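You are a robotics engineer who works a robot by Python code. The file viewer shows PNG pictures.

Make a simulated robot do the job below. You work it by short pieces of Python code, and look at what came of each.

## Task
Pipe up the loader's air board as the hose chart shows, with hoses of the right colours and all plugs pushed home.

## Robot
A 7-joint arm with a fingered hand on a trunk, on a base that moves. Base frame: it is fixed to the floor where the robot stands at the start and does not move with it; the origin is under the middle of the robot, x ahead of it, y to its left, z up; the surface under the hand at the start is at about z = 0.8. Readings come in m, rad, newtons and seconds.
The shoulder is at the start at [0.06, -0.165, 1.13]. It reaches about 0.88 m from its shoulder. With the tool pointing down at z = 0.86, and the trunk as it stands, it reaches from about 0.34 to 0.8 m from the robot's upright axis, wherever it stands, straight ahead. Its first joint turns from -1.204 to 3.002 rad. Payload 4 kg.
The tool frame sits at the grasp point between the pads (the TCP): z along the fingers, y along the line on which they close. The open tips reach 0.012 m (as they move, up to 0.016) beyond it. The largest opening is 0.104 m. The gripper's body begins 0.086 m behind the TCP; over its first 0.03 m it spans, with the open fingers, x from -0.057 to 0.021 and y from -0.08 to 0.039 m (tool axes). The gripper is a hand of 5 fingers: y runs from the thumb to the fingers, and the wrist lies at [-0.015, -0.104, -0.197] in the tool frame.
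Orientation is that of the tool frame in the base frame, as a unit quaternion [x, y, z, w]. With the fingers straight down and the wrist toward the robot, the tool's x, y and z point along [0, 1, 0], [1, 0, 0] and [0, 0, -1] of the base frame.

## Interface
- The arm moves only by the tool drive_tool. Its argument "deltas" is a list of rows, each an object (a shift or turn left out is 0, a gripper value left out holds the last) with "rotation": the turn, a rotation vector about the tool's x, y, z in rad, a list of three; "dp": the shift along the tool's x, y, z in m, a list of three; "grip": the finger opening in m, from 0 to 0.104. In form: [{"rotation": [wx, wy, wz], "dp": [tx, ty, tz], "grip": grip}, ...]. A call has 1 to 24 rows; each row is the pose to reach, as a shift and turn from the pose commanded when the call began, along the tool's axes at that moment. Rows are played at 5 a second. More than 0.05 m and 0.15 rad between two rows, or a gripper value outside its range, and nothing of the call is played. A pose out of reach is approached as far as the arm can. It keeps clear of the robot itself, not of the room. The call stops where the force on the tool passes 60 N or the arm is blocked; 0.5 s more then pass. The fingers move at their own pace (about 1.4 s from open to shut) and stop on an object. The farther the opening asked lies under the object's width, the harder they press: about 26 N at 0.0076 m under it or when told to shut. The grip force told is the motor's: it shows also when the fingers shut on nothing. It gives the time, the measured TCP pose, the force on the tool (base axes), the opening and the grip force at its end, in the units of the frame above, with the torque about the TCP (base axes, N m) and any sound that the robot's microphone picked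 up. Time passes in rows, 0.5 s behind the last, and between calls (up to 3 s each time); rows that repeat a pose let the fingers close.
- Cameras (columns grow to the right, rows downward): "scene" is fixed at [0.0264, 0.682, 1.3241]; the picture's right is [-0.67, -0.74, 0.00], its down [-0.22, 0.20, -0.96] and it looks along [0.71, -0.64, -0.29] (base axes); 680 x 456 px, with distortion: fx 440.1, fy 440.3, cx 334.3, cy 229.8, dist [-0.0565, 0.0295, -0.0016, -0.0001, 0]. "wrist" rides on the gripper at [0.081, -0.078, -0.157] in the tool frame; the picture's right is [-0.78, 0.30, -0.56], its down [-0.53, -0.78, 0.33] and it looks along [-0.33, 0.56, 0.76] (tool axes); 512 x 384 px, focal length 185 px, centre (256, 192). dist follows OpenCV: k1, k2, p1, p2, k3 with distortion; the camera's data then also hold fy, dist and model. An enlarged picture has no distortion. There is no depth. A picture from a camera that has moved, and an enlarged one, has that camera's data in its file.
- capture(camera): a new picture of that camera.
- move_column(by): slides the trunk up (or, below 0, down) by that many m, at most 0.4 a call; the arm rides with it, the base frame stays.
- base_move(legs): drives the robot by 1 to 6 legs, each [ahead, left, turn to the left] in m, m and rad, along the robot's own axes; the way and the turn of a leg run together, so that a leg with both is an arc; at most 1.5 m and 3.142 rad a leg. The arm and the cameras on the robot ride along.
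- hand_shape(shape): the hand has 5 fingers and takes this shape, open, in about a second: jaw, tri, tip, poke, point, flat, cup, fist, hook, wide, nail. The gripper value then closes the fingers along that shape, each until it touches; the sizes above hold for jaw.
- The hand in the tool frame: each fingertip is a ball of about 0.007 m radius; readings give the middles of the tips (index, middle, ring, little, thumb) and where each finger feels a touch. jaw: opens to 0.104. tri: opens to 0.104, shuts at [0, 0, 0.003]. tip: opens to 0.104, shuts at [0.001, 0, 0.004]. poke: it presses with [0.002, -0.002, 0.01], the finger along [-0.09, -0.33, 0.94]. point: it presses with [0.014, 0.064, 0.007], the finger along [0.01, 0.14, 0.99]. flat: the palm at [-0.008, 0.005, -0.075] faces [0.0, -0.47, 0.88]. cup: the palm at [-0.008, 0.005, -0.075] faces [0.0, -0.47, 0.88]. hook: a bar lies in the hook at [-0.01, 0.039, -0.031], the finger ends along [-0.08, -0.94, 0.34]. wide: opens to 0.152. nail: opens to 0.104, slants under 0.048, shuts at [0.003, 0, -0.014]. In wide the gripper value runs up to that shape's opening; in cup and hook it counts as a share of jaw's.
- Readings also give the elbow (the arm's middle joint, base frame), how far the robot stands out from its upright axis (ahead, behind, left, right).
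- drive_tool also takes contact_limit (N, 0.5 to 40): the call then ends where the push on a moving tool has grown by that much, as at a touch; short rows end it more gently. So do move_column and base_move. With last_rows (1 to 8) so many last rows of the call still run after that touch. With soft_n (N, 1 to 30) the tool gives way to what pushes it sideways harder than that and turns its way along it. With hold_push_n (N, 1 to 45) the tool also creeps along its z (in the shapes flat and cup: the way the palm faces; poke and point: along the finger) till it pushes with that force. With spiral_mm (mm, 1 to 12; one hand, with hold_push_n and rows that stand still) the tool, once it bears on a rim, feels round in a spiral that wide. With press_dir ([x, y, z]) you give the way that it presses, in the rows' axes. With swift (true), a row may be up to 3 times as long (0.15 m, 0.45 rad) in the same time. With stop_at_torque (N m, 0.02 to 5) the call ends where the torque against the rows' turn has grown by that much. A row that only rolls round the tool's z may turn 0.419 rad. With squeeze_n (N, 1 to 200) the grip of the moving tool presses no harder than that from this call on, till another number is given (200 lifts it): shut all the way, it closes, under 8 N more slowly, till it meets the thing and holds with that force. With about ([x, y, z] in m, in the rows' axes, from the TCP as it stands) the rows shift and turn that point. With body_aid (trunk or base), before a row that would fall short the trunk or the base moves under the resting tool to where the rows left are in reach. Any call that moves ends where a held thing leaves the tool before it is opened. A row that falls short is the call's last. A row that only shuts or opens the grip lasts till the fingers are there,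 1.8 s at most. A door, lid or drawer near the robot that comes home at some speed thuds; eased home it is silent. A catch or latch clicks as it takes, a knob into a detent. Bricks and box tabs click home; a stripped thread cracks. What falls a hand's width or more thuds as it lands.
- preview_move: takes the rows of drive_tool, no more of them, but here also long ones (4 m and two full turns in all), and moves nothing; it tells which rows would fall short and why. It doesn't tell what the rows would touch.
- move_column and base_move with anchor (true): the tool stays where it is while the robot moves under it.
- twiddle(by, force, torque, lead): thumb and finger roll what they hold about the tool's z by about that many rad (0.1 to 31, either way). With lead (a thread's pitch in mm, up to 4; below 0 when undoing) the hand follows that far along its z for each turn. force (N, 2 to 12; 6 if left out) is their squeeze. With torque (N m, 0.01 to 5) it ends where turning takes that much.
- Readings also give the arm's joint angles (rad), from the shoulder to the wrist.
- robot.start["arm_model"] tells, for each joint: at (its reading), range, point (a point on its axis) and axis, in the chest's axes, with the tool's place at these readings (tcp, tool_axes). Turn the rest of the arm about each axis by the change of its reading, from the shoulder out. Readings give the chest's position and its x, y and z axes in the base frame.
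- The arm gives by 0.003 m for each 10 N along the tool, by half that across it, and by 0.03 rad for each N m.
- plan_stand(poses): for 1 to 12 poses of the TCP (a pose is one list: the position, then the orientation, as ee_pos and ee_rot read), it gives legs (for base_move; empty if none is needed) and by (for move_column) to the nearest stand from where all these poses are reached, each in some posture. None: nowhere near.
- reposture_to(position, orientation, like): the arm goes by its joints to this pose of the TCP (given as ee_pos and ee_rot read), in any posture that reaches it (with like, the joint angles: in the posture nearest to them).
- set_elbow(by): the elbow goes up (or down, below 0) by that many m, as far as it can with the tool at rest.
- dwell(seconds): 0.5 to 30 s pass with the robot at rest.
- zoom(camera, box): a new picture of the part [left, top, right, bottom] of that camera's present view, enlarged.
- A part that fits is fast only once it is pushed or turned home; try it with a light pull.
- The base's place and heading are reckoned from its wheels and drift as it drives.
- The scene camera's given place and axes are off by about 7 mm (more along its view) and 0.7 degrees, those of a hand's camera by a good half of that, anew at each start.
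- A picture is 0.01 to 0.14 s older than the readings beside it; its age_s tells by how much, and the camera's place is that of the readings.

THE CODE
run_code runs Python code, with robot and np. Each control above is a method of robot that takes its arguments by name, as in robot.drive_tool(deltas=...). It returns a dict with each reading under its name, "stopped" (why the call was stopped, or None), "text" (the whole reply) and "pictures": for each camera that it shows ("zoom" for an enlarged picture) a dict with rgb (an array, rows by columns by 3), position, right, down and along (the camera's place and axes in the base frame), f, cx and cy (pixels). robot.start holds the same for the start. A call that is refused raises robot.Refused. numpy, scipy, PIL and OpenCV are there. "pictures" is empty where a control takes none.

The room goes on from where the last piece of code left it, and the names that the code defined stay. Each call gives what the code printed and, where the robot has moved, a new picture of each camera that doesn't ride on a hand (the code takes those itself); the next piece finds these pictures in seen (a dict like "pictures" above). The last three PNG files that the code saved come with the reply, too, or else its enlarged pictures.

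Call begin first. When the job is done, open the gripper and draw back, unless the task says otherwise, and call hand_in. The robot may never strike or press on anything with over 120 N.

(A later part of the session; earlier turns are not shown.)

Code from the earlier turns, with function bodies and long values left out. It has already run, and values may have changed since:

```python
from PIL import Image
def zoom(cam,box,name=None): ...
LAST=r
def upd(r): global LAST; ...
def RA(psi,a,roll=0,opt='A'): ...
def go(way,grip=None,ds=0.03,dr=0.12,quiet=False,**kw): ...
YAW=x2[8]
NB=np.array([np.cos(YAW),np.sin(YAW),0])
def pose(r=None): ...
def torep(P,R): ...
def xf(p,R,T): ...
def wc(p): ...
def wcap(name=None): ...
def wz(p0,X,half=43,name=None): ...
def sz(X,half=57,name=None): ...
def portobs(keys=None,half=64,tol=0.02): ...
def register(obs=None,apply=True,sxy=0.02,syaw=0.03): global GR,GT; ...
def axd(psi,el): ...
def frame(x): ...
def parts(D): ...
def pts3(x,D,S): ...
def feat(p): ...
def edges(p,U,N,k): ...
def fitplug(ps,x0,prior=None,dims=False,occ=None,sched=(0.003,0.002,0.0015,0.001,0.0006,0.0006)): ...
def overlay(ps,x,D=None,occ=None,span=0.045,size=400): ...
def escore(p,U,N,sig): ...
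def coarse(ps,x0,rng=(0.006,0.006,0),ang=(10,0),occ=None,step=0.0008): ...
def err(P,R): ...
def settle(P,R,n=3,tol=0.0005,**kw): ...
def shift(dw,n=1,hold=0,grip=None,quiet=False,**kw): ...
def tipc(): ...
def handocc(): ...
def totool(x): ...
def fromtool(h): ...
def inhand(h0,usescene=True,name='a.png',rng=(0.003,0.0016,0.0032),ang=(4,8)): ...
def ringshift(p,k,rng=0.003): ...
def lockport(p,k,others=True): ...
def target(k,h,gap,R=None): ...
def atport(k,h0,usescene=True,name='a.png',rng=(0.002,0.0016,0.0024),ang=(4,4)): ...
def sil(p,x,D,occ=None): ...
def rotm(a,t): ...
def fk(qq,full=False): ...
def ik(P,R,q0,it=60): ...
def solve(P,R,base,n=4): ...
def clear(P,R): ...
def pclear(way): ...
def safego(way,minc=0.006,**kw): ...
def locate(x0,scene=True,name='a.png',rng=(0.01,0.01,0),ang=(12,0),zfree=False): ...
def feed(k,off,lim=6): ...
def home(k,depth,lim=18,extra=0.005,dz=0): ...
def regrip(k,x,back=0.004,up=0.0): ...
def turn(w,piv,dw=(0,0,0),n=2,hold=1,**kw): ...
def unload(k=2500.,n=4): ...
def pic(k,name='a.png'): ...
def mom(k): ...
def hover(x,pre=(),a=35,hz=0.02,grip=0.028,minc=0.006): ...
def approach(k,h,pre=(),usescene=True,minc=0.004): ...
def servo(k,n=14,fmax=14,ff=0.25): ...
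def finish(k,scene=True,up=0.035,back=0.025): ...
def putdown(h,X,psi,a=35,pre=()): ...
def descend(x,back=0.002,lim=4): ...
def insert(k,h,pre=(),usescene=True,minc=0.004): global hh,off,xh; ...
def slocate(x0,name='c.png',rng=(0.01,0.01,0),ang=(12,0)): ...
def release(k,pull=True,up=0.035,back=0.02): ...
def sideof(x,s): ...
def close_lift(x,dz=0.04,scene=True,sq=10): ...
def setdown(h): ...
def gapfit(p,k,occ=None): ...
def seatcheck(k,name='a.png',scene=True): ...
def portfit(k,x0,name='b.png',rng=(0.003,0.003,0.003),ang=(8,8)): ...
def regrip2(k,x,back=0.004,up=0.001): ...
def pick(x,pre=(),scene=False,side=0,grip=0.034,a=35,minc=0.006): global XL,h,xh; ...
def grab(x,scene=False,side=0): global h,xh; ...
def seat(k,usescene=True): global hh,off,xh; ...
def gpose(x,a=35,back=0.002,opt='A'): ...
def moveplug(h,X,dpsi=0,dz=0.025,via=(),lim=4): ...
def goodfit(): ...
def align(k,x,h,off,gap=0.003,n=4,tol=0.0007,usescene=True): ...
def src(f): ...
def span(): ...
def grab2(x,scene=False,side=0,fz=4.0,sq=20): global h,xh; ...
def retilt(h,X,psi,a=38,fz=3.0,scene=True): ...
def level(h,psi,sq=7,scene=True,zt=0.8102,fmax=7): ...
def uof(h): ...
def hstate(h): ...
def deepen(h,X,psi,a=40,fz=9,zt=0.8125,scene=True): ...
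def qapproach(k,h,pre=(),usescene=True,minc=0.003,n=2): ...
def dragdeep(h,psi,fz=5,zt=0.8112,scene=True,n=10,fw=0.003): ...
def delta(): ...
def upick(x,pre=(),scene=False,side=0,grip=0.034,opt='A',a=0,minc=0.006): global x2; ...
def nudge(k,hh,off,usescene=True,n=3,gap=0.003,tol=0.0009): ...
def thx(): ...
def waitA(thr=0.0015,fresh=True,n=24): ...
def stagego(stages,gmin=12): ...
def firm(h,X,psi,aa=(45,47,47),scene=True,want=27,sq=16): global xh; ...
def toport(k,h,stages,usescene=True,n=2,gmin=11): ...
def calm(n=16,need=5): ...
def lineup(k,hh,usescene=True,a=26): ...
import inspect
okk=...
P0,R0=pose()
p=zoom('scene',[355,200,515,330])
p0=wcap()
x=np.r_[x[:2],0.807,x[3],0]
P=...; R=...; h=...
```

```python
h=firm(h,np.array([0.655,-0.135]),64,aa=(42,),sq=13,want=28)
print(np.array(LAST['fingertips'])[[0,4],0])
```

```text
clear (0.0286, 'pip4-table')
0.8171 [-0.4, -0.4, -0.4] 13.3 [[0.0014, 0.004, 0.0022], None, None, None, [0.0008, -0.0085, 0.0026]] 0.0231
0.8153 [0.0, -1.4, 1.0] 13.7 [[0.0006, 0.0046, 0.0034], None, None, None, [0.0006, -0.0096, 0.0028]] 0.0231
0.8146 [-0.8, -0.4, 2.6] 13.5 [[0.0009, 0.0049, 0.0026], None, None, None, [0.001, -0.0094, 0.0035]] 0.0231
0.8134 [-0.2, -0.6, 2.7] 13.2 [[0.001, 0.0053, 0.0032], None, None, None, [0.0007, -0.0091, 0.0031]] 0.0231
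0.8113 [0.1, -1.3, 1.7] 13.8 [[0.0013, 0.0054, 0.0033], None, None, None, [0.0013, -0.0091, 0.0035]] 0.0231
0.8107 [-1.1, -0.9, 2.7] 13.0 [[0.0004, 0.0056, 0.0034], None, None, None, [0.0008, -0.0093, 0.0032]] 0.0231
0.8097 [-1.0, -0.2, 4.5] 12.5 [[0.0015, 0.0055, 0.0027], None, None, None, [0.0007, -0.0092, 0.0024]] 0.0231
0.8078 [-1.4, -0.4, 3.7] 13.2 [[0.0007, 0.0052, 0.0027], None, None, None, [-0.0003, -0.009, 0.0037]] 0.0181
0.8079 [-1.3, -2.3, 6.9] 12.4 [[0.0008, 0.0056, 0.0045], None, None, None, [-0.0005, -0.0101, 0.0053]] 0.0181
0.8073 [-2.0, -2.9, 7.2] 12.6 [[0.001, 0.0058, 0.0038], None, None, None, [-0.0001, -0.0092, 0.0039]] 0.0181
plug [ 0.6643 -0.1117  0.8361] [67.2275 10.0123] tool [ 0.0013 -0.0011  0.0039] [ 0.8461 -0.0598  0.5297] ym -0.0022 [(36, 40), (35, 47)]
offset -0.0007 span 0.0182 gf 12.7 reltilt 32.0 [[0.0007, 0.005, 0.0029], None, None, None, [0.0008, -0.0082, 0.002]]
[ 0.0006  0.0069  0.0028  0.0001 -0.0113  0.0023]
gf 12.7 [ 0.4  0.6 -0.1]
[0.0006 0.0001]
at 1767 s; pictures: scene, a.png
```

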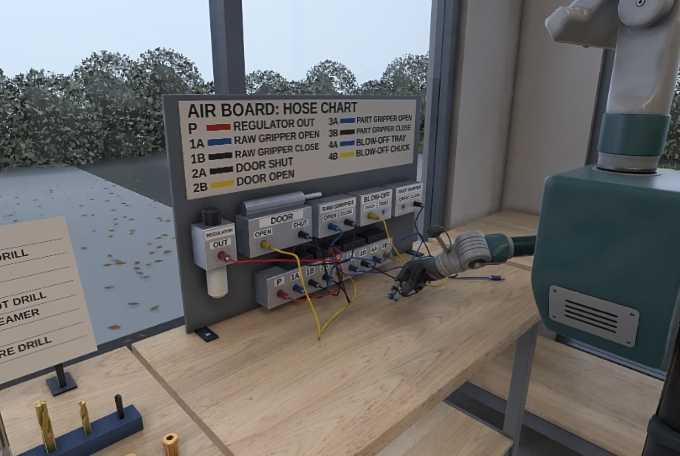

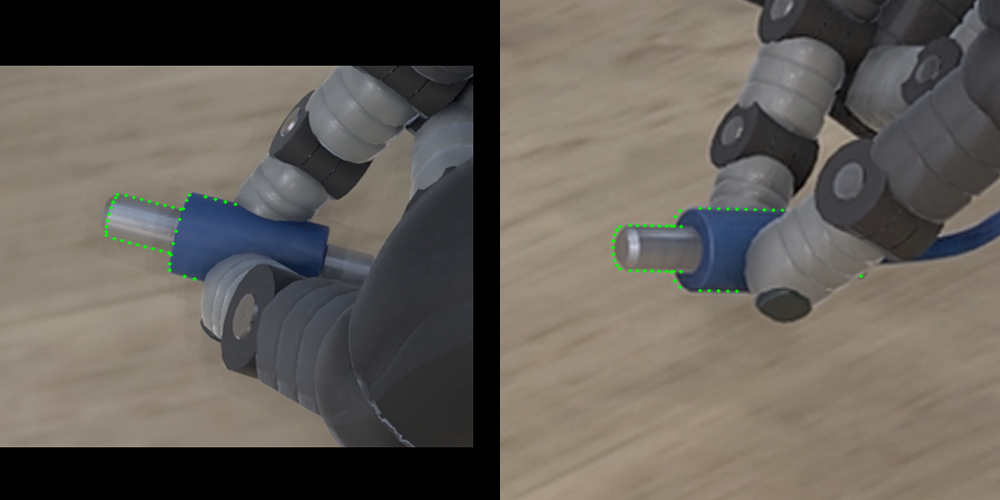

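```python
def dxx():
    f=LAST['fingertips'];return round(1000*(f[0][0]-f[4][0]),1)
def stagego(stages,gmin=7,dmax=7):
    for st in stages:
        r=safego([st,st],ds=0.012,dr=0.08,minc=0.003,quiet=True)
        if r is None: return False
        r=shift([0,0,0],n=1,hold=1,quiet=True)
        print(pose()[0],r['mean force'],'gf',r['grip_force'],'delta',delta(),round(span(),4),'dx',dxx())
        if r['stopped'] or r['grip_force']<gmin or np.linalg.norm(r['mean force'])>2.5 or abs(dxx())>dmax: print('HALT');return False
    return True
upd(robot.drive_tool(deltas=[{'grip':0.0}]*2,squeeze_n=9))
P,R=target('PO',h,0.008,RA(np.degrees(YAW),31))
okk=stagego([(np.array([0.655,-0.125,0.88]),RA(65,32)),(np.array([0.65,-0.16,0.93]),RA(60,28)),(np.array([0.655,-0.21,0.97]),RA(50,28)),(np.array([0.675,-0.27,0.995]),RA(35,28)),(np.array([0.71,-0.32,1.0]),RA(18,30)),(np.array([0.745,-0.355,0.997]),R),(P-NB*0.012,R)])
p=zoom('scene',[355,180,515,330]);Image.fromarray(p['rgb']).save('c.png')
if okk:
    print(calm(n=8,need=4))
    xh,hh,off=atport('PO',h,True,rng=(0.003,0.0024,0.0024),ang=(20,12));hstate(hh)
```

```text
clear (0.058, 'pip4-table')
[ 0.6559 -0.1245  0.8811] [0.32, -0.26, -0.34] gf 8.9 delta [ 1.   1.1 -0.4] 0.0186 dx 0.3
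clear (0.1031, 'pip4-table')
[ 0.6495 -0.1599  0.93  ] [-0.39, 0.22, -0.13] gf 9.0 delta [ 0.8  0.8 -0.6] 0.0186 dx 0.3
clear (0.1149, 'pip-BC')
[ 0.6557 -0.2105  0.9698] [-0.11, -0.23, -0.36] gf 8.4 delta [-0.2  0.8  0.3] 0.0187 dx -1.5
clear (0.1221, 'pip-BC')
[ 0.6738 -0.2693  0.9938] [0.11, 0.18, -0.03] gf 8.9 delta [ 0.6  0.5 -0.4] 0.0189 dx 0.8
clear (0.1145, 'pip-PC')
[ 0.7094 -0.3202  0.9997] [0.37, 0.07, 0.01] gf 8.7 delta [0.1 1.2 0.4] 0.0191 dx -0.2
clear (0.0817, 'pip-PC')
[ 0.7459 -0.3558  0.9967] [-0.46, 0.14, -0.05] gf 8.5 delta [0.9 0.5 1. ] 0.0186 dx 0.2
clear (0.0289, 'pip-PC')
[ 0.8037 -0.3701  0.9928] [0.11, 0.24, 0.02] gf 9.1 delta [ 0.3  0.3 -0.4] 0.019 dx 0.6
[(1.1, 0.5, 9.5, -0.7), (1.1, 0.5, 9.2, -0.8), (1.1, 0.5, 9.3, -0.2), (1.1, 0.5, 9.2, -0.8)]
True
  ring [('PO', [-0.5, -1.3], 0.48)]
  ring [('BT', [0.1, -0.0], 0.44), ('PO', [0.1, -0.0], 0.43)]
PO tip (in,left,up) mm [-20.2   1.2   1.5] yaw,el [-0.9  2.9] tool [ 0.0018 -0.0023  0.0043] [ 0.8716 -0.0432  0.4882] ym -0.0023 [(37, 43), (50, 52)]
offset -0.0002 span 0.019 gf 9.2 reltilt 29.2 [[0.0004, 0.0049, 0.0023], None, None, None, [0.001, -0.0091, 0.003]]
at 1785 s; pictures: scene, c.png, a.png
```

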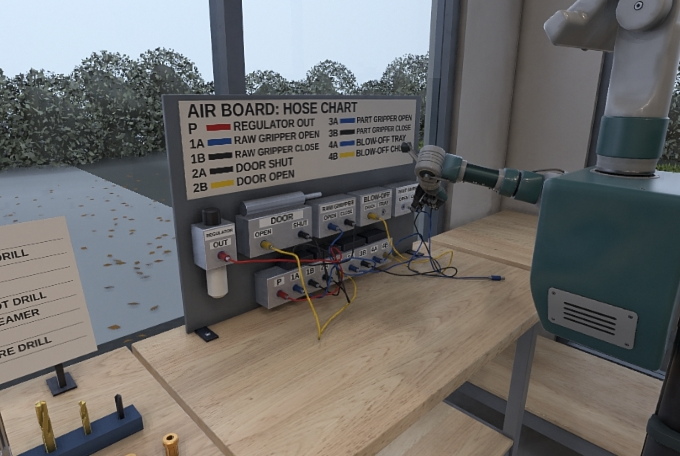

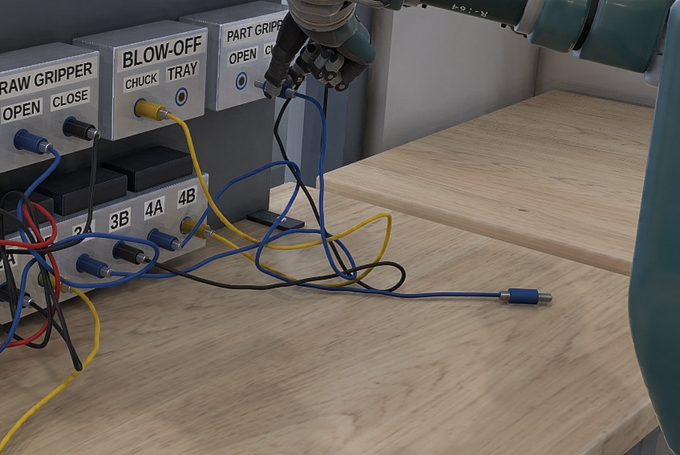

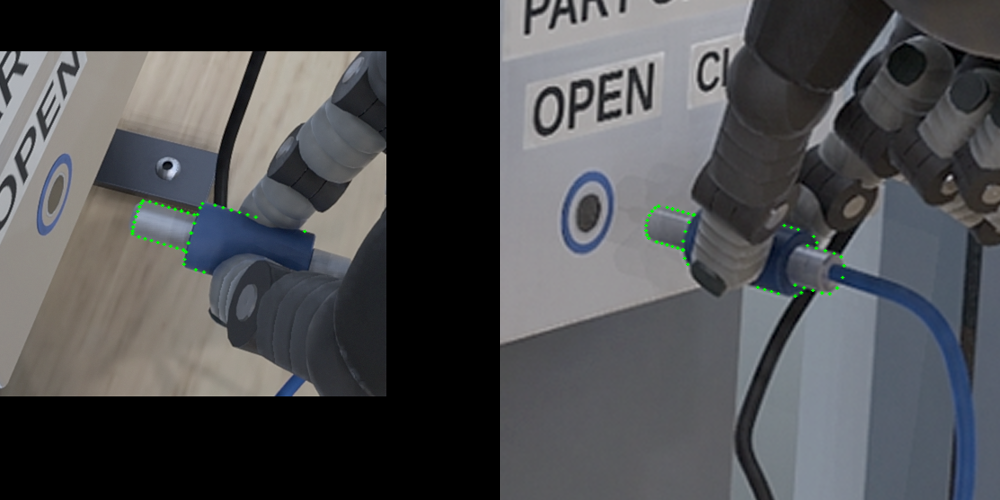

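```python
xh,hh,off=lineup('PO',hh,a=30)
if np.hypot(off[1],off[2])<0.001 and abs(xh[3]-YAW)<0.12 and abs(xh[4])<0.12:
    feed('PO',off,lim=4)
    xh,hh,off=atport('PO',hh,True,rng=(0.003,0.0016,0.0016),ang=(4,0),name='b.png');hstate(hh)
```

```text
clear (0.0228, 'pip-PC')
  ring [('PO', [-0.7, -0.9], 0.22)]
  ring [('BT', [0.1, 0.0], 0.45), ('PO', [0.1, -0.0], 0.32)]
PO tip (in,left,up) mm [-5.1  0.4  0.9] yaw,el [-0.3 -0.4] tool [ 0.0012 -0.002   0.0041] [ 0.87   -0.0412  0.4914] ym -0.0023 [(39, 42), (50, 53)]
  ring [('PO', [-0.5, -0.7], 0.19)]
  ring [('BT', [0.1, -0.0], 0.44), ('PO', [0.0, -0.0], 0.32)]
PO tip (in,left,up) mm [-3.3  0.1 -0.5] yaw,el [-0.6 -0.5] tool [ 0.0015 -0.0029  0.005 ] [ 0.8678 -0.0371  0.4956] ym -0.0023 [(39, 41), (50, 53)]
offset -0.0009 span 0.019 gf 9.2 reltilt 29.7 [[0.001, 0.0046, 0.0029], None, None, None, [0.0012, -0.0091, 0.0029]]
[0.0011 0.0005] (0.0224, 'pip-PC')
t 1789.7 pos [0.8236, -0.374, 0.9938] F [-2.1, -1.2, -0.2] T [0.04, 0.0, 0.0] w 0.006 gf 9.0 q [1.326, 0.827, -1.152, 1.381, -2.59, 1.67, -1.004] STOP stopped in row 9: the force on the tool changed by as much as was asked; the commanded pose now lies on the row's line, as far along as the tool got
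   > touch: [[0.0009, 0.0046, 0.0028], -, -, -, [0.0004, -0.0076, 0.0028]]
   > stopped in row 9: the force on the tool changed by as much as was asked; the commanded pose now lies on the row's line, as far along as the tool got
tip depth by arm 5.1
  ring [('PO', [1.1, -0.8], 0.12)]
  ring [('BT', [0.1, -0.0], 0.44), ('PO', [0.2, -0.0], 0.31)]
PO tip (in,left,up) mm [ 3.4 -0.4 -0.6] yaw,el [ 0.1 -0.8] tool [-0.0001 -0.0011  0.0047] [ 0.8647 -0.0506  0.4996] ym -0.0017 [(26, 26), (34, 40)]
offset -0.0021 span 0.018 gf 9.0 reltilt 30.0 [[0.0009, 0.0046, 0.0028], None, None, None, [0.0004, -0.0076, 0.0028]]
at 1790 s; pictures: scene, a.png, b.png
```

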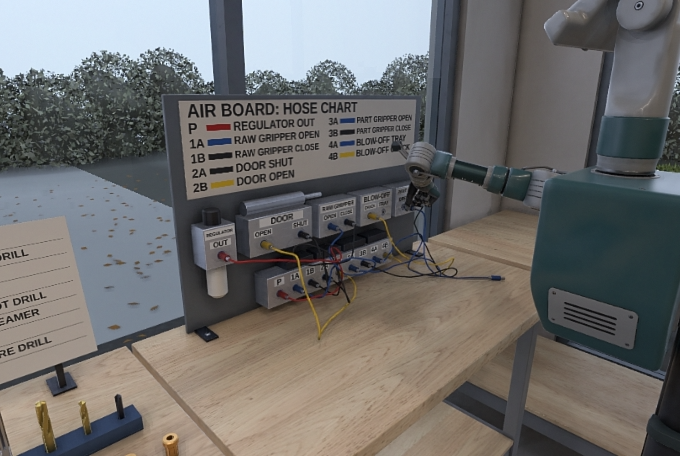

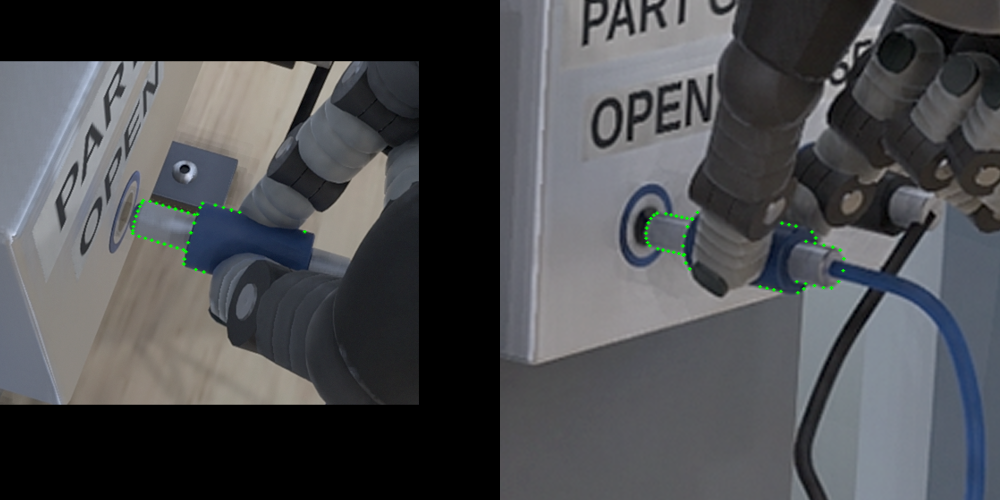

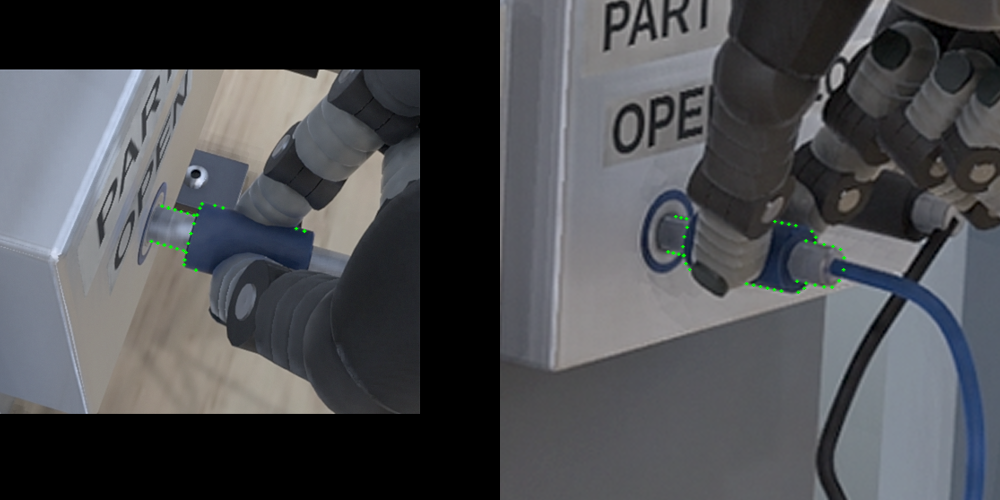

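```python
upd(robot.drive_tool(deltas=[{'grip':0.0}]*1,squeeze_n=12))
sn=servo('PO',n=3)
upd(robot.drive_tool(deltas=[{'grip':0.0}]*1,squeeze_n=22))
if not sn: sn=servo('PO')
pic('PO');print(sn)
```

```text
0 F [-3.2 -1.4  0.4] m [0.01 0.01 0.03] d [1.7 2.4 0.1] gf 12.3 tips [  3   7   4   2 -10   2]  
1 F [-5.  -0.2  0.3] m [ 0.05  0.03 -0.05] d [ 1.9  1.5 -0.5] gf 12.0 tips [  3   7   4   1 -11   2]  
2 F [-7.3 -1.1  0.4] m [-0.01  0.02  0.02] d [5.2 2.9 0.1] gf 11.8 tips [  3   7   4   1 -11   2]  
0 F [-8.4 -0.8  0.7] m [ 0.01 -0.01  0.05] d [0.3 0.3 0.2] gf 21.9 tips [  1   7   3   1 -11   2]  
1 F [-10.5  -0.6   1. ] m [-0.01  0.03  0.02] d [ 1.3 -0.3  0.2] gf 21.4 tips [  1   7   3   1 -11   2]  
2 F [-13.   -0.4   0.9] m [ 0.   -0.   -0.01] d [3.5 0.2 2. ] gf 22.4 tips [  1   7   3   0 -10   2]  
3 F [-10.8  -1.2   1.4] m [-0.01 -0.03  0.02] d [ 6.3 -0.2  0.6] gf 22.2 tips [  1   7   3   0 -10   2] snap 
True
at 1796 s; pictures: scene, a.png
```

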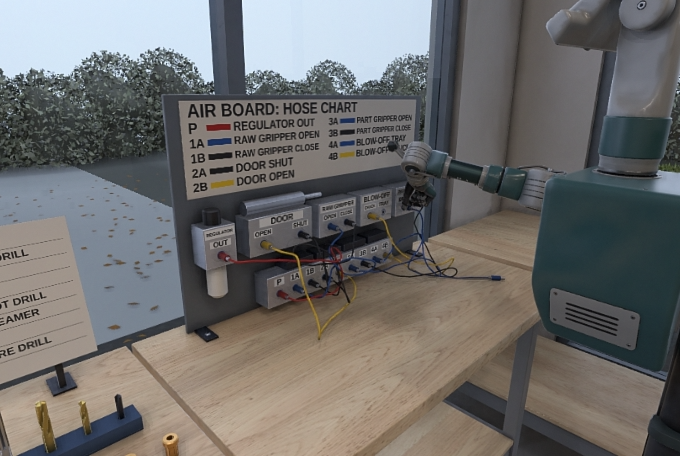

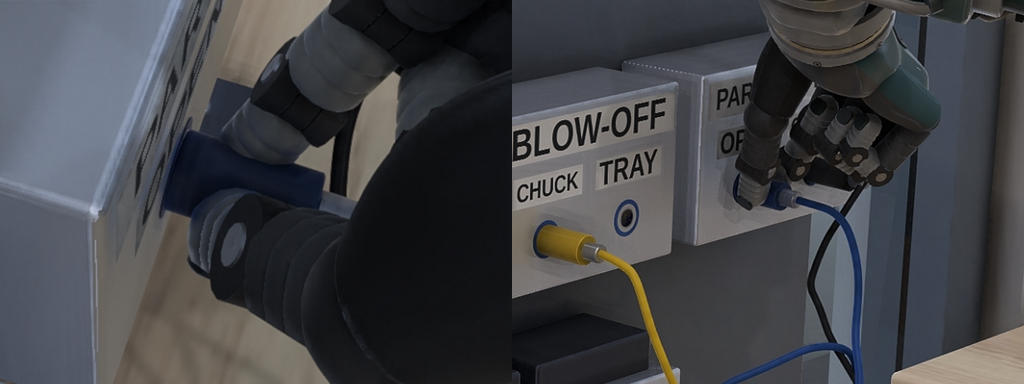

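```python
r=shift(NB*0.001,n=1,hold=1,quiet=True);print(r['ft_force'],r.get('heard'))
finish('PO',scene=True)
r=safego([(np.array([0.74,-0.37,1.08]),RA(5,28)),(np.array([0.57,-0.42,1.03]),RA(20,12))],grip=0.034)
upd(robot.dwell(seconds=1.0))
p0=wcap();Image.fromarray(p0['rgb']).resize((1024,768)).save('a.png')
p=zoom('scene',[355,195,515,330]);Image.fromarray(p['rgb']).resize((1360,912),Image.LANCZOS).save('b.png')
x4=slocate(np.r_[0.572,-0.47,0.807,np.radians(-125),0],name=None);print(LAST['elbow'])
```

```text
[-13.2, -1.2, 1.0] None
final push [-13.0, -0.5, 0.5]
unloaded [1.57, -0.37, 0.05]
pull N 4.3 moved mm 3.5
t 1805.4 pos [0.8072, -0.3722, 1.0303] F [-0.8, -0.1, -0.3] T [-0.03, 0.03, 0.0] w 0.0289 gf 0.1 q [1.401, 0.874, -1.19, 1.461, -2.527, 1.73, -1.002]  
PO wrist gap mm 1.0 score 0.95 ring 0.06
PO scene gap mm -0.2 score 0.84 ring 0.02
clear (0.0731, 'pip-face')
t 1808.0 pos [0.5635, -0.4226, 1.0276] F [-0.9, -0.1, -0.2] T [-0.01, 0.01, 0.03] w 0.0339 gf 0.1 q [1.325, 1.59, -1.1, 2.171, -2.126, 1.7, -1.37]  
plug [ 0.5803 -0.4778  0.807 ] [-139.7931    0.349 ] [(69, 73)]
[0.2005, -0.499, 1.1601]
at 1809 s; pictures: scene, c.png, a.png, b.png
```

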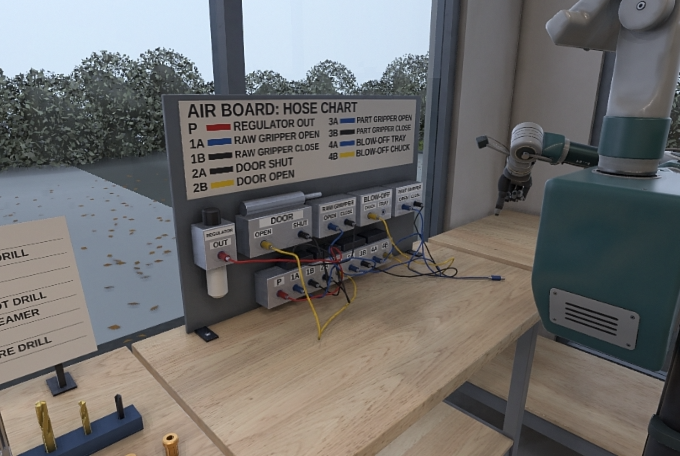

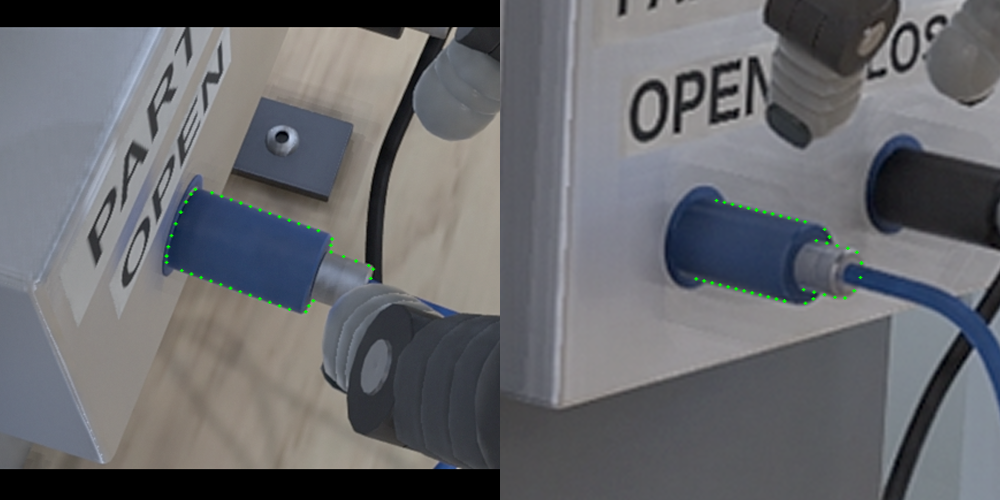

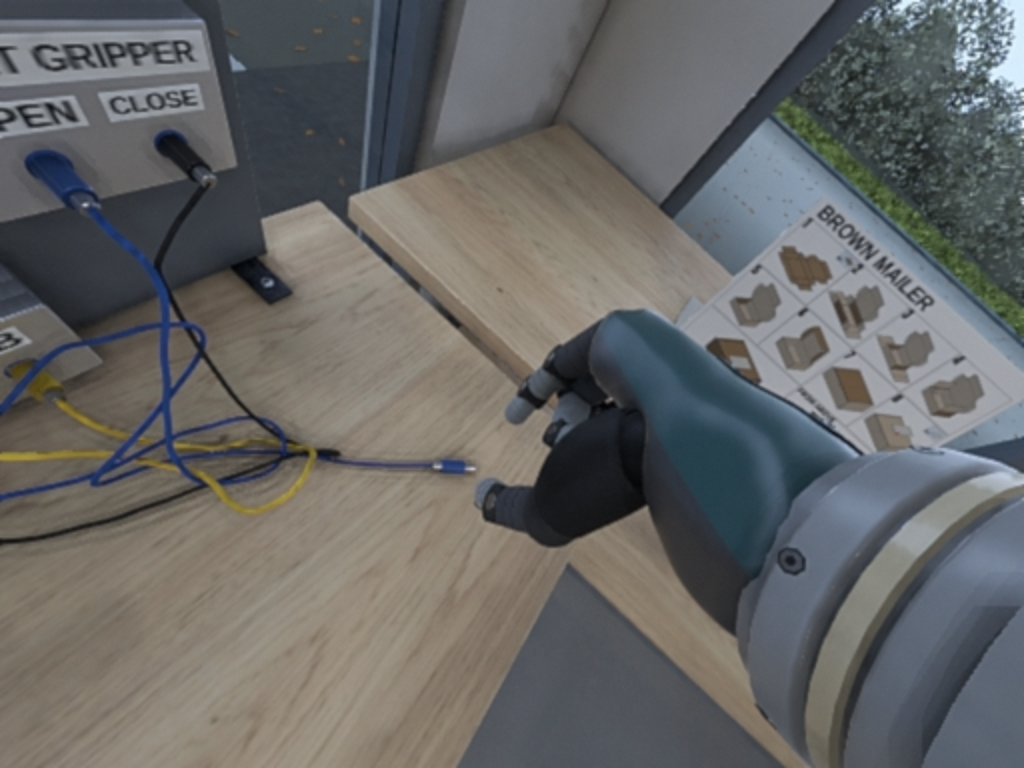

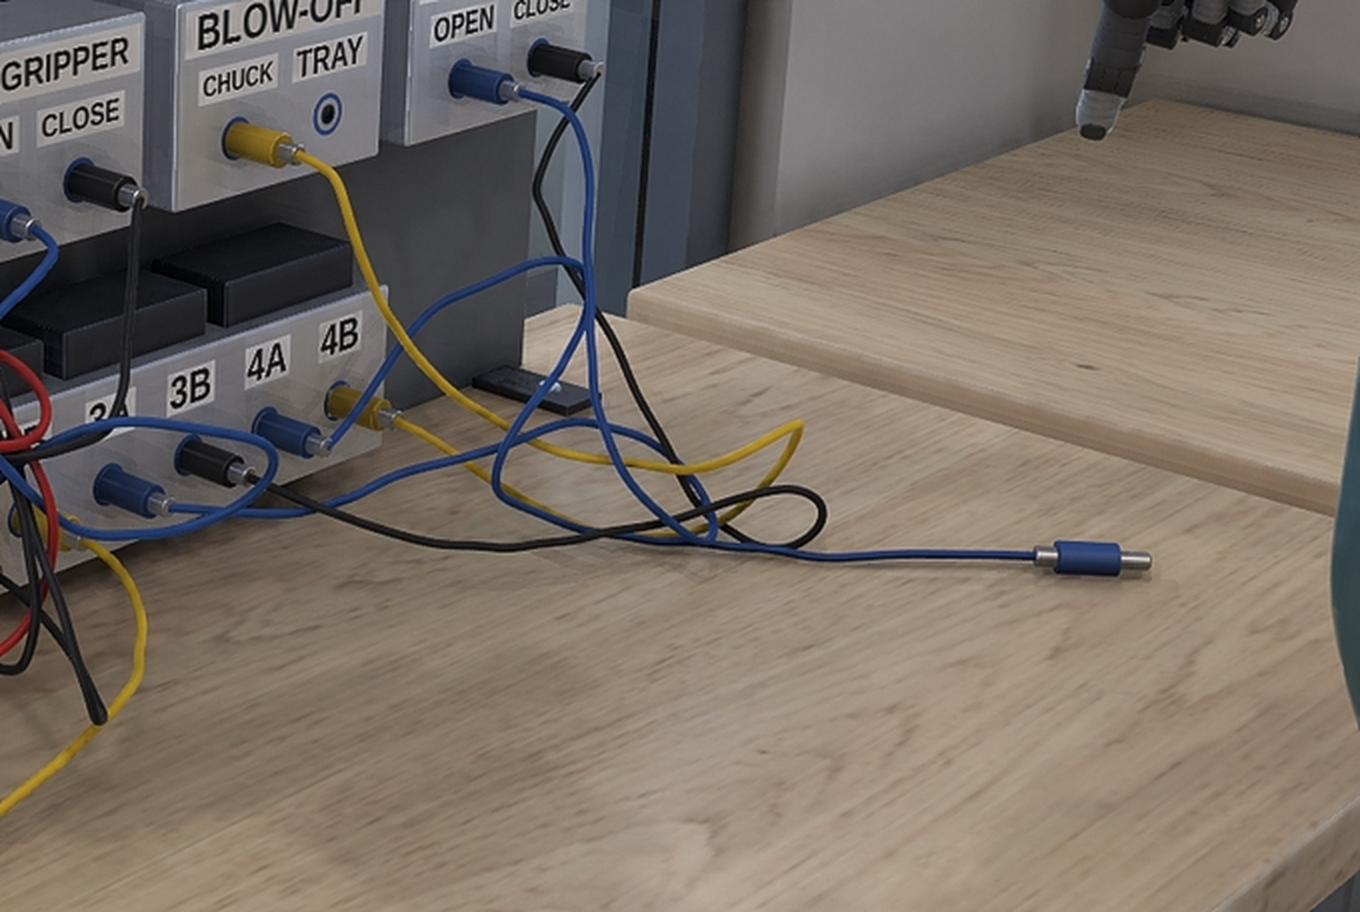

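```python
x4=locate(x4,scene=False,rng=(0.008,0.008,0),ang=(8,0),name=None)
P,R=gpose(x4,0,opt='B')
r=safego([(P+[0,0,0.07],R),(P+[0,0,0.02],R)],grip=0.034)
upd(robot.dwell(seconds=0.5))
x2=locate(x4,scene=False,rng=(0.006,0.006,0),ang=(8,0),name='b.png')
if goodfit():
    e=descend(x2,back=0.0)
    if abs(e[2])<0.0035:
        xh,h=close_lift(x2,dz=0.015,scene=False);upd(robot.drive_tool(deltas=[{'grip':0.0}]*2,squeeze_n=11));hstate(h);print(delta())
        okk=stagego([(np.array([0.535,-0.39,0.828]),RA(15,0)),(np.array([0.525,-0.29,0.828]),RA(-10,0)),(np.array([0.55,-0.20,0.828]),RA(-45,0)),(np.array([0.60,-0.14,0.828]),RA(-78,0))],gmin=4,dmax=12)
        p=zoom('scene',[355,195,515,330]);Image.fromarray(p['rgb']).resize((1360,912),Image.LANCZOS).save('c.png')
```

```text
plug [ 0.5799 -0.4791  0.8069] [-138.8569    0.2084] [(71, 73)]
clear (0.0546, 'pip-table')
t 1811.0 pos [0.5762, -0.4808, 0.8316] F [-0.3, -0.7, 0.0] T [-0.03, 0.0, 0.0] w 0.0339 gf 0.1 q [0.983, 1.569, -1.36, 1.916, -2.405, 1.084, -1.621]  
plug [ 0.5789 -0.4786  0.807 ] [-138.3585   -0.5799] [(42, 42)]
tip-target along,left,up [ 0.3 -0.2  0.7] [0.18, -0.22, 2.07] 0.0347 [[0.0032, 0.0255, 0.0131], None, None, None, None]
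t 1816.2 pos [0.5725, -0.4822, 0.8137] F [0.78, -1.11, 3.74] T [-0.02, -0.05, -0.01] w 0.0071 gf 9.9 q [0.948, 1.555, -1.384, 1.897, -2.452, 1.044, -1.574]  
   > touch: [[0.001, 0.0083, 0.0071], -, -, -, [0.0003, -0.0082, 0.003]]
t 1818.7 pos [0.5738, -0.4823, 0.8265] F [0.4, -0.6, -0.3] T [0.02, 0.03, 0.0] w 0.0066 gf 9.9 q [0.962, 1.571, -1.361, 1.916, -2.421, 1.068, -1.602]  
   > touch: [[0.0012, 0.0056, 0.0044], -, -, -, [-0.0003, -0.0074, 0.0037]]
[ 0.0005  0.0105  0.0046  0.0007 -0.0126  0.0031] span 0.023149514033776176
plug [ 0.58   -0.4761  0.8195] [-137.3171   -0.1902] tool [ 0.0028 -0.0025  0.007 ] [-0.9996  0.0292  0.0007] ym -0.001 [(31, 32)]
offset 0.0032 span 0.0231 gf 11.1 reltilt 0.0 [[0.0008, 0.0059, 0.0045], None, None, None, [-0.0003, -0.0079, 0.0029]]
[-0.4  0.  -0.2]
clear (0.0506, 'pip-table')
[ 0.5339 -0.3902  0.8256] [0.14, -0.04, -0.01] gf 10.8 delta [-0.3  0.4 -0.2] 0.0238 dx -1.0
clear (0.0502, 'pip-table')
[ 0.523  -0.2886  0.829 ] [0.03, 0.15, -0.4] gf 11.7 delta [-0.3  0.1 -0. ] 0.0239 dx -1.7
clear (0.052, 'pip-table')
[ 0.5523 -0.2013  0.8284] [-0.03, -0.06, -0.53] gf 11.1 delta [ 0.6 -0.6  0.4] 0.0236 dx -0.8
clear (0.0447, 'wrist-RC')
[ 0.6003 -0.1379  0.8282] [0.19, -0.43, -0.32] gf 10.8 delta [-0.3  0.2  0.6] 0.0236 dx -0.8
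at 1832 s; pictures: scene, b.png, a.png, c.png
```

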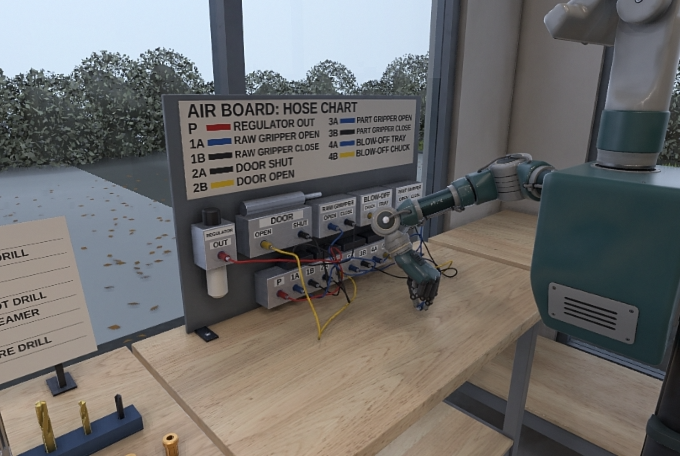

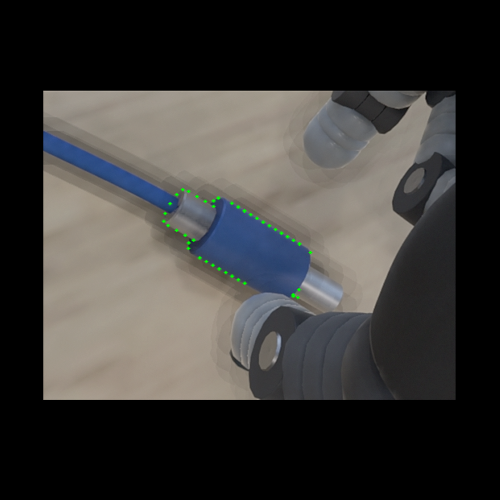

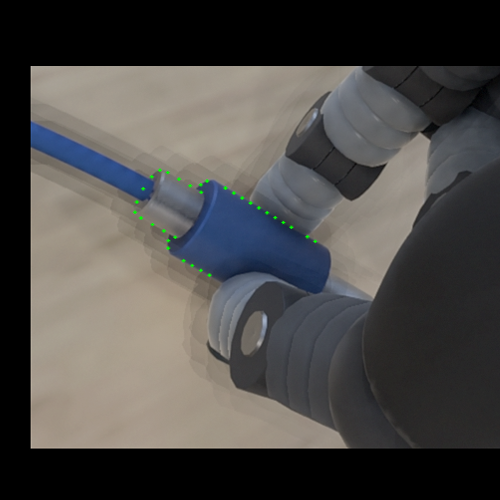

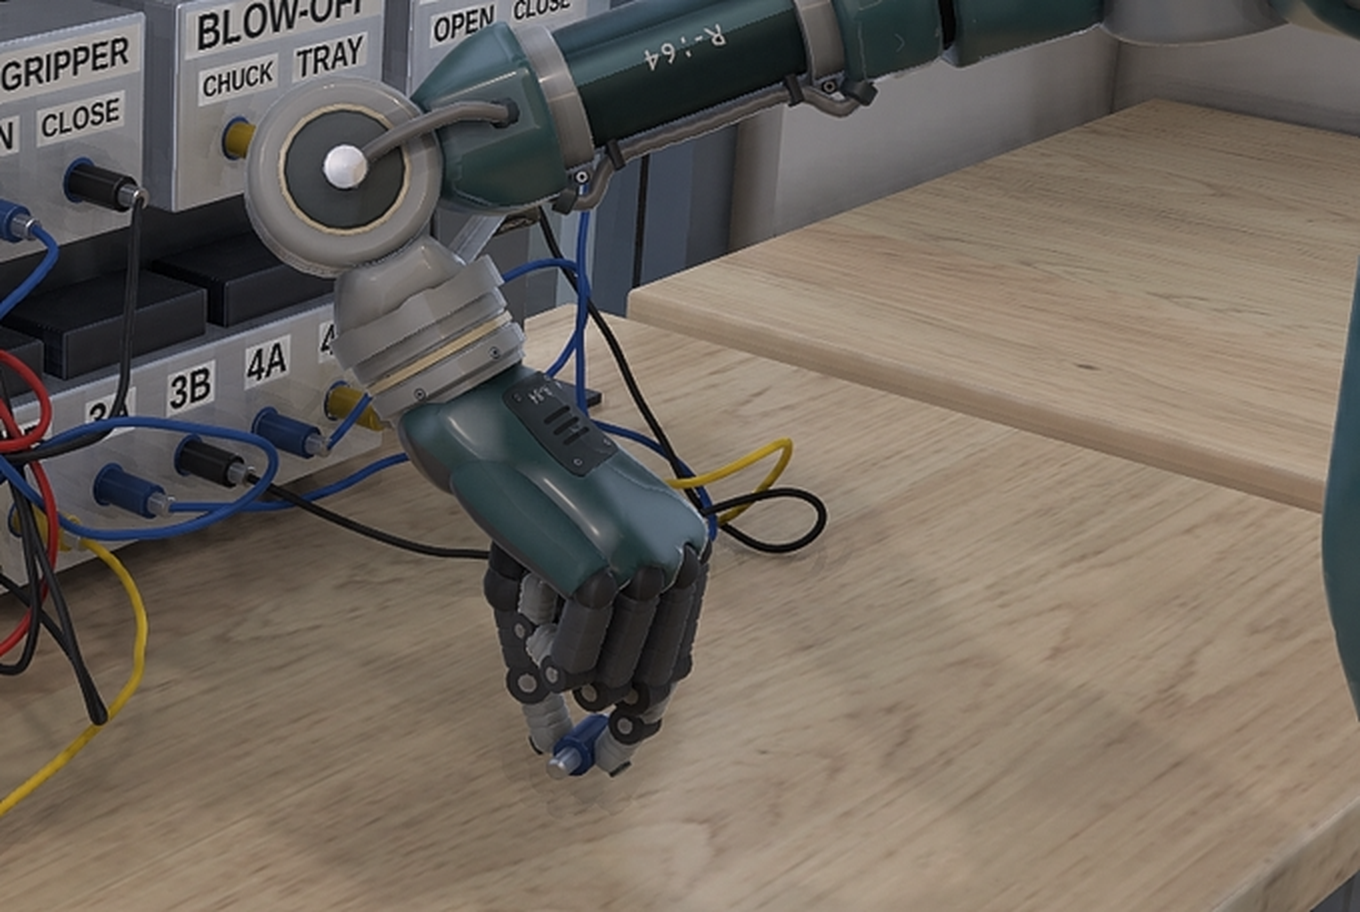

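```python
xq=fromtool(h)
shift([0,0,-0.022],n=11,contact_limit=2,quiet=True)
shift([0,0,0],n=1,grip=0.034,quiet=True,squeeze_n=200); shift([0,0,0.04],n=3,hold=1,quiet=True)
r=safego([(np.array([0.57,-0.16,0.90]),RA(-20,0)),(np.array([0.58,-0.17,0.90]),RA(80,0))])
upd(robot.dwell(seconds=0.5))
x=locate(np.r_[xq[:2],0.807,np.radians(108),0],scene=True,rng=(0.015,0.015,0),ang=(24,0),name='c.png')
x=np.r_[x[:2],0.807,x[3],0]
p=zoom('scene',[355,195,515,330]);Image.fromarray(p['rgb']).resize((1360,912),Image.LANCZOS).save('a.png')
if goodfit():
    P,R=gpose(x,0)
    r=safego([(P+[0,0,0.05],R),(P+[0,0,0.02],R)],grip=0.034)
    upd(robot.dwell(seconds=0.5))
    x2=locate(x,scene=False,rng=(0.006,0.006,0),ang=(8,0),name='b.png')
```

```text
t 1833.9 pos [0.5957, -0.142, 0.8128] F [0.6, 0.4, 0.4] T [-0.01, 0.0, -0.01] w 0.007 gf 11.3 q [1.492, 0.56, -1.899, 1.438, -1.204, 1.707, 0.63] STOP stopped in row 9: the force on the tool changed by as much as was asked; the commanded pose now lies on the row's line, as far along as the tool got
   > touch: [[0.001, 0.0062, 0.0037], -, -, -, [0.0013, -0.0083, 0.0032]]
   > stopped in row 9: the force on the tool changed by as much as was asked; the commanded pose now lies on the row's line, as far along as the tool got
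clear (0.0672, 'wrist-RC')
t 1841.9 pos [0.5753, -0.1717, 0.9008] F [0.2, -0.2, -0.2] T [0.0, 0.02, -0.01] w 0.0346 gf 0.1 q [1.902, 1.073, -2.175, 2.377, -2.372, 1.243, -1.463]  
plug [ 0.6004 -0.1437  0.8071] [102.8975   0.2189] [(74, 75), (67, 69)]
clear (0.0547, 'pip-table')
t 1844.0 pos [0.5972, -0.1481, 0.8316] F [0.2, -0.7, 0.2] T [-0.04, 0.01, -0.03] w 0.0346 gf 0.1 q [1.632, 1.066, -2.11, 2.208, -2.546, 0.892, -1.805]  
plug [ 0.6006 -0.1434  0.8068] [103.1111   0.9633] [(68, 71)]
at 1844 s; pictures: scene, c.png, a.png, b.png
```

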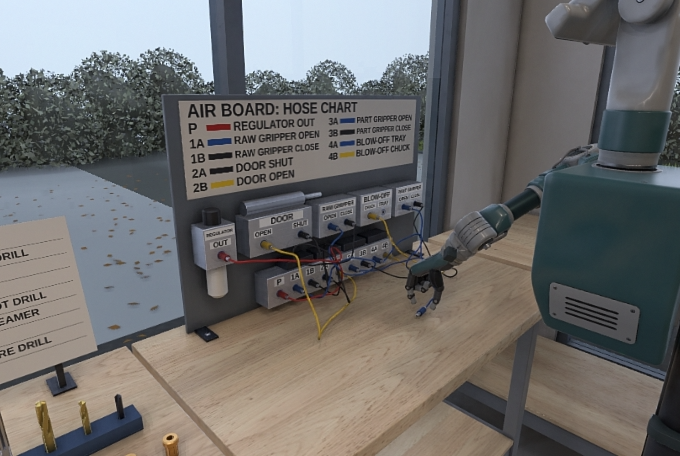

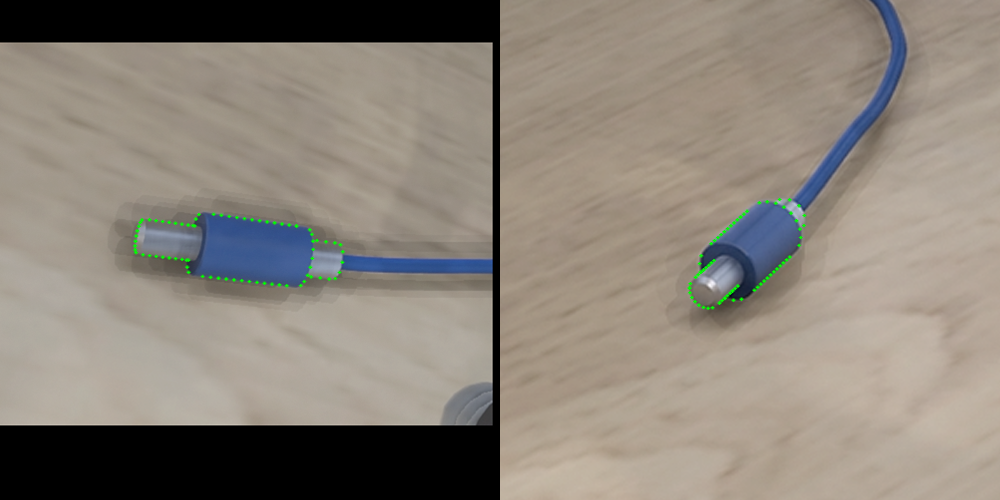

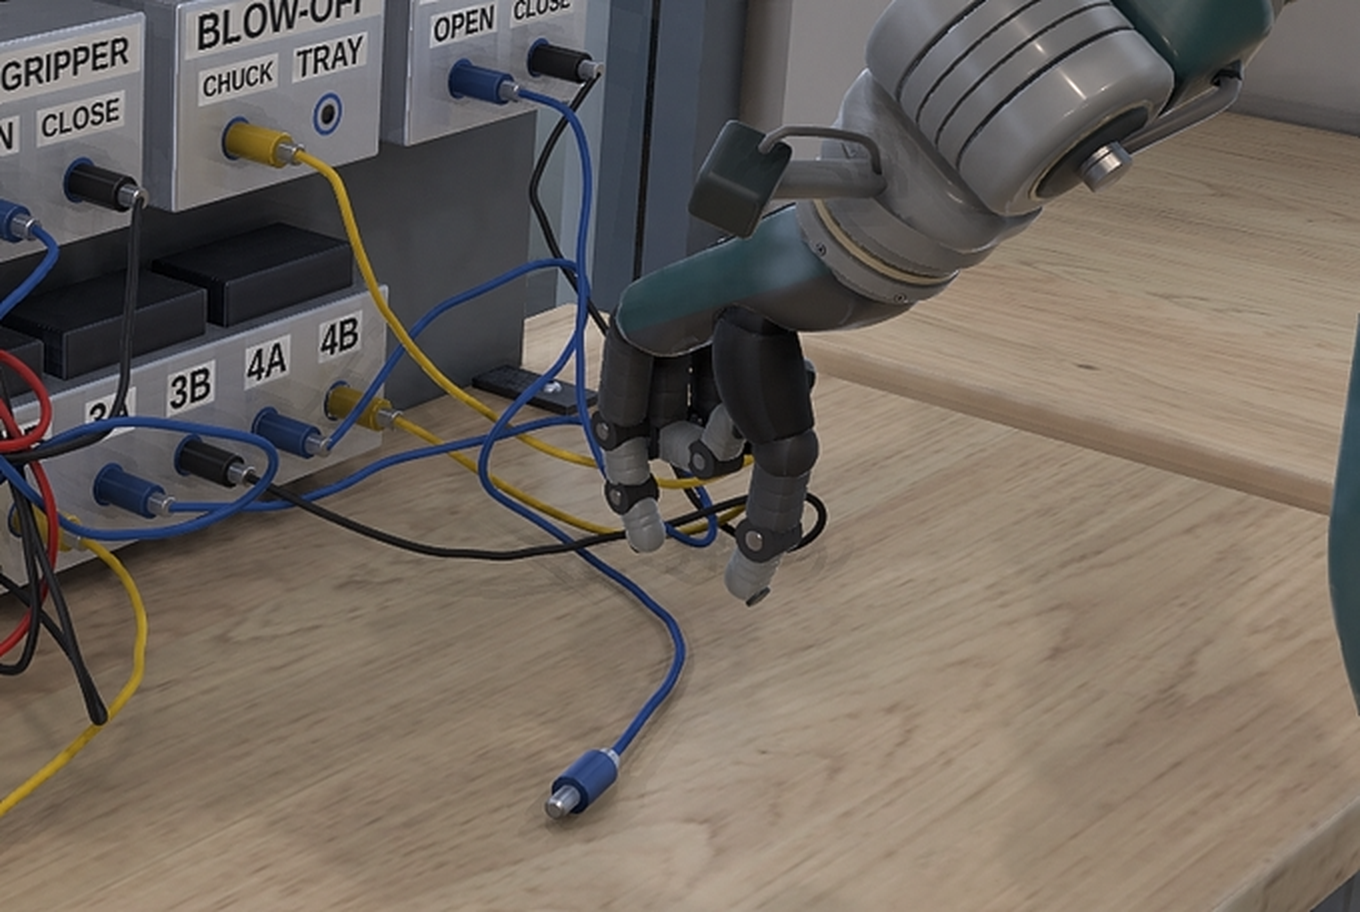

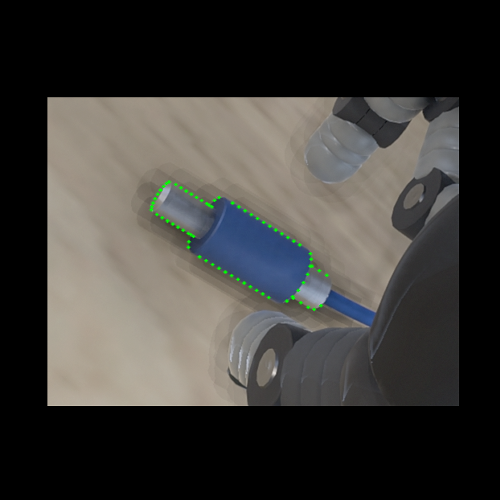

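```python
e=descend(x2,back=0.003)
if abs(e[2])<0.0035:
    xh,h=close_lift(x2,dz=0.022,scene=True);upd(robot.drive_tool(deltas=[{'grip':0.0}]*2,squeeze_n=12));hstate(h);print(delta(),dxx())
    if LAST['grip_force']>9 and abs(dxx())<4:
        okk=stagego([(np.array([0.635,-0.14,0.838]),RA(78,15))])
        if okk:
            h=firm(h,np.array([0.645,-0.14]),72,aa=(42,),sq=13,want=28);print(dxx())
```

```text
tip-target along,left,up [ 0.3 -1.5  1.2] [-0.47, -0.61, 3.62] 0.0349 [[0.0035, 0.0265, 0.0112], None, None, None, [0.0022, -0.0286, 0.0119]]
t 1848.9 pos [0.5982, -0.148, 0.8126] F [-0.13, 0.09, 3.91] T [0.02, -0.05, 0.01] w 0.0082 gf 10.2 q [1.573, 1.051, -2.11, 2.176, -2.613, 0.871, -1.77]  
   > touch: [[0.0014, 0.009, 0.0059], -, -, -, [-0.0002, -0.0081, 0.0038]]
t 1851.3 pos [0.5967, -0.1491, 0.8331] F [0.0, -0.3, 0.1] T [-0.04, 0.0, -0.03] w 0.0069 gf 9.7 q [1.623, 1.072, -2.1, 2.211, -2.545, 0.895, -1.812]  
   > touch: [[0.0011, 0.0056, 0.0041], -, -, -, [0.0001, -0.0073, 0.0031]]
[ 0.0009  0.0102  0.0041  0.0002 -0.0131  0.0042] span 0.023310727144385698
plug [ 0.5995 -0.1439  0.828 ] [108.2737   7.8272] tool [ 0.0029 -0.0008  0.0051] [ 0.9865 -0.0905 -0.1368] ym -0.0014 [(38, 42), (24, 51)]
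offset -0.0013 span 0.0233 gf 12.2 reltilt -7.9 [[0.0009, 0.006, 0.0039], None, None, None, [0.0002, -0.0087, 0.0028]]
[ 0.   0.1 -0.8] 0.7
clear (0.0582, 'pip-table')
[ 0.6358 -0.1399  0.8378] [-0.36, 0.14, -0.31] gf 12.0 delta [ 0.1  0.6 -0.3] 0.0233 dx 0.7
clear (0.0286, 'pip4-table')
0.8145 [0.4, -0.6, -0.3] 13.2 [[0.0008, 0.0057, 0.0038], None, None, None, [0.0009, -0.0077, 0.0026]] 0.0233
0.8156 [0.0, -0.4, -0.3] 13.3 [[0.0013, 0.0063, 0.0036], None, None, None, [0.0013, -0.008, 0.0029]] 0.0233
0.815 [0.1, -1.1, 0.6] 13.2 [[0.0016, 0.0066, 0.0043], None, None, None, [-0.0001, -0.0073, 0.0033]] 0.0233
0.8128 [-0.6, -1.6, 2.5] 13.1 [[0.0017, 0.0056, 0.0042], None, None, None, [0.0003, -0.0085, 0.0032]] 0.0239
0.812 [-1.6, -2.3, 3.3] 13.2 [[0.001, 0.0068, 0.0037], None, None, None, [-0.0002, -0.0081, 0.0036]] 0.0239
0.8102 [1.1, -0.7, 1.9] 13.5 [[0.0004, 0.0056, 0.0039], None, None, None, [-0.0006, -0.0083, 0.0026]] 0.0239
0.8112 [-0.4, -1.6, 5.4] 12.8 [[0.0006, 0.006, 0.0053], None, None, None, [-0.0004, -0.0077, 0.0027]] 0.0239
0.8085 [-0.6, -1.6, 5.4] 13.3 [[0.0017, 0.0059, 0.0029], None, None, None, [-0.0004, -0.0092, 0.0035]] 0.0177
0.8082 [-2.4, -2.6, 6.1] 13.3 [[0.0009, 0.0063, 0.0041], None, None, None, [-0.0007, -0.0093, 0.0039]] 0.0177
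0.8075 [-1.3, -2.1, 6.2] 12.7 [[0.0011, 0.0058, 0.0041], None, None, None, [-0.0005, -0.009, 0.0039]] 0.0177
0.8074 [-0.7, -2.2, 6.5] 12.9 [[0.0017, 0.0066, 0.0043], None, None, None, [0.0003, -0.0095, 0.0042]] 0.0177
plug [ 0.6509 -0.112   0.8361] [75.6184 12.3141] tool [ 0.0014 -0.0025  0.0038] [ 0.8648 -0.0702  0.4971] ym -0.002 [(39, 42), (44, 45)]
offset -0.0006 span 0.0186 gf 13.3 reltilt 29.8 [[0.0009, 0.0062, 0.0038], None, None, None, [0.0008, -0.0074, 0.0022]]
[ 0.0009  0.0073  0.0028  0.0007 -0.0113  0.0026]
gf 13.3 [0.1 1.4 0.3]
0.2
at 1866 s; pictures: scene, a.png
```

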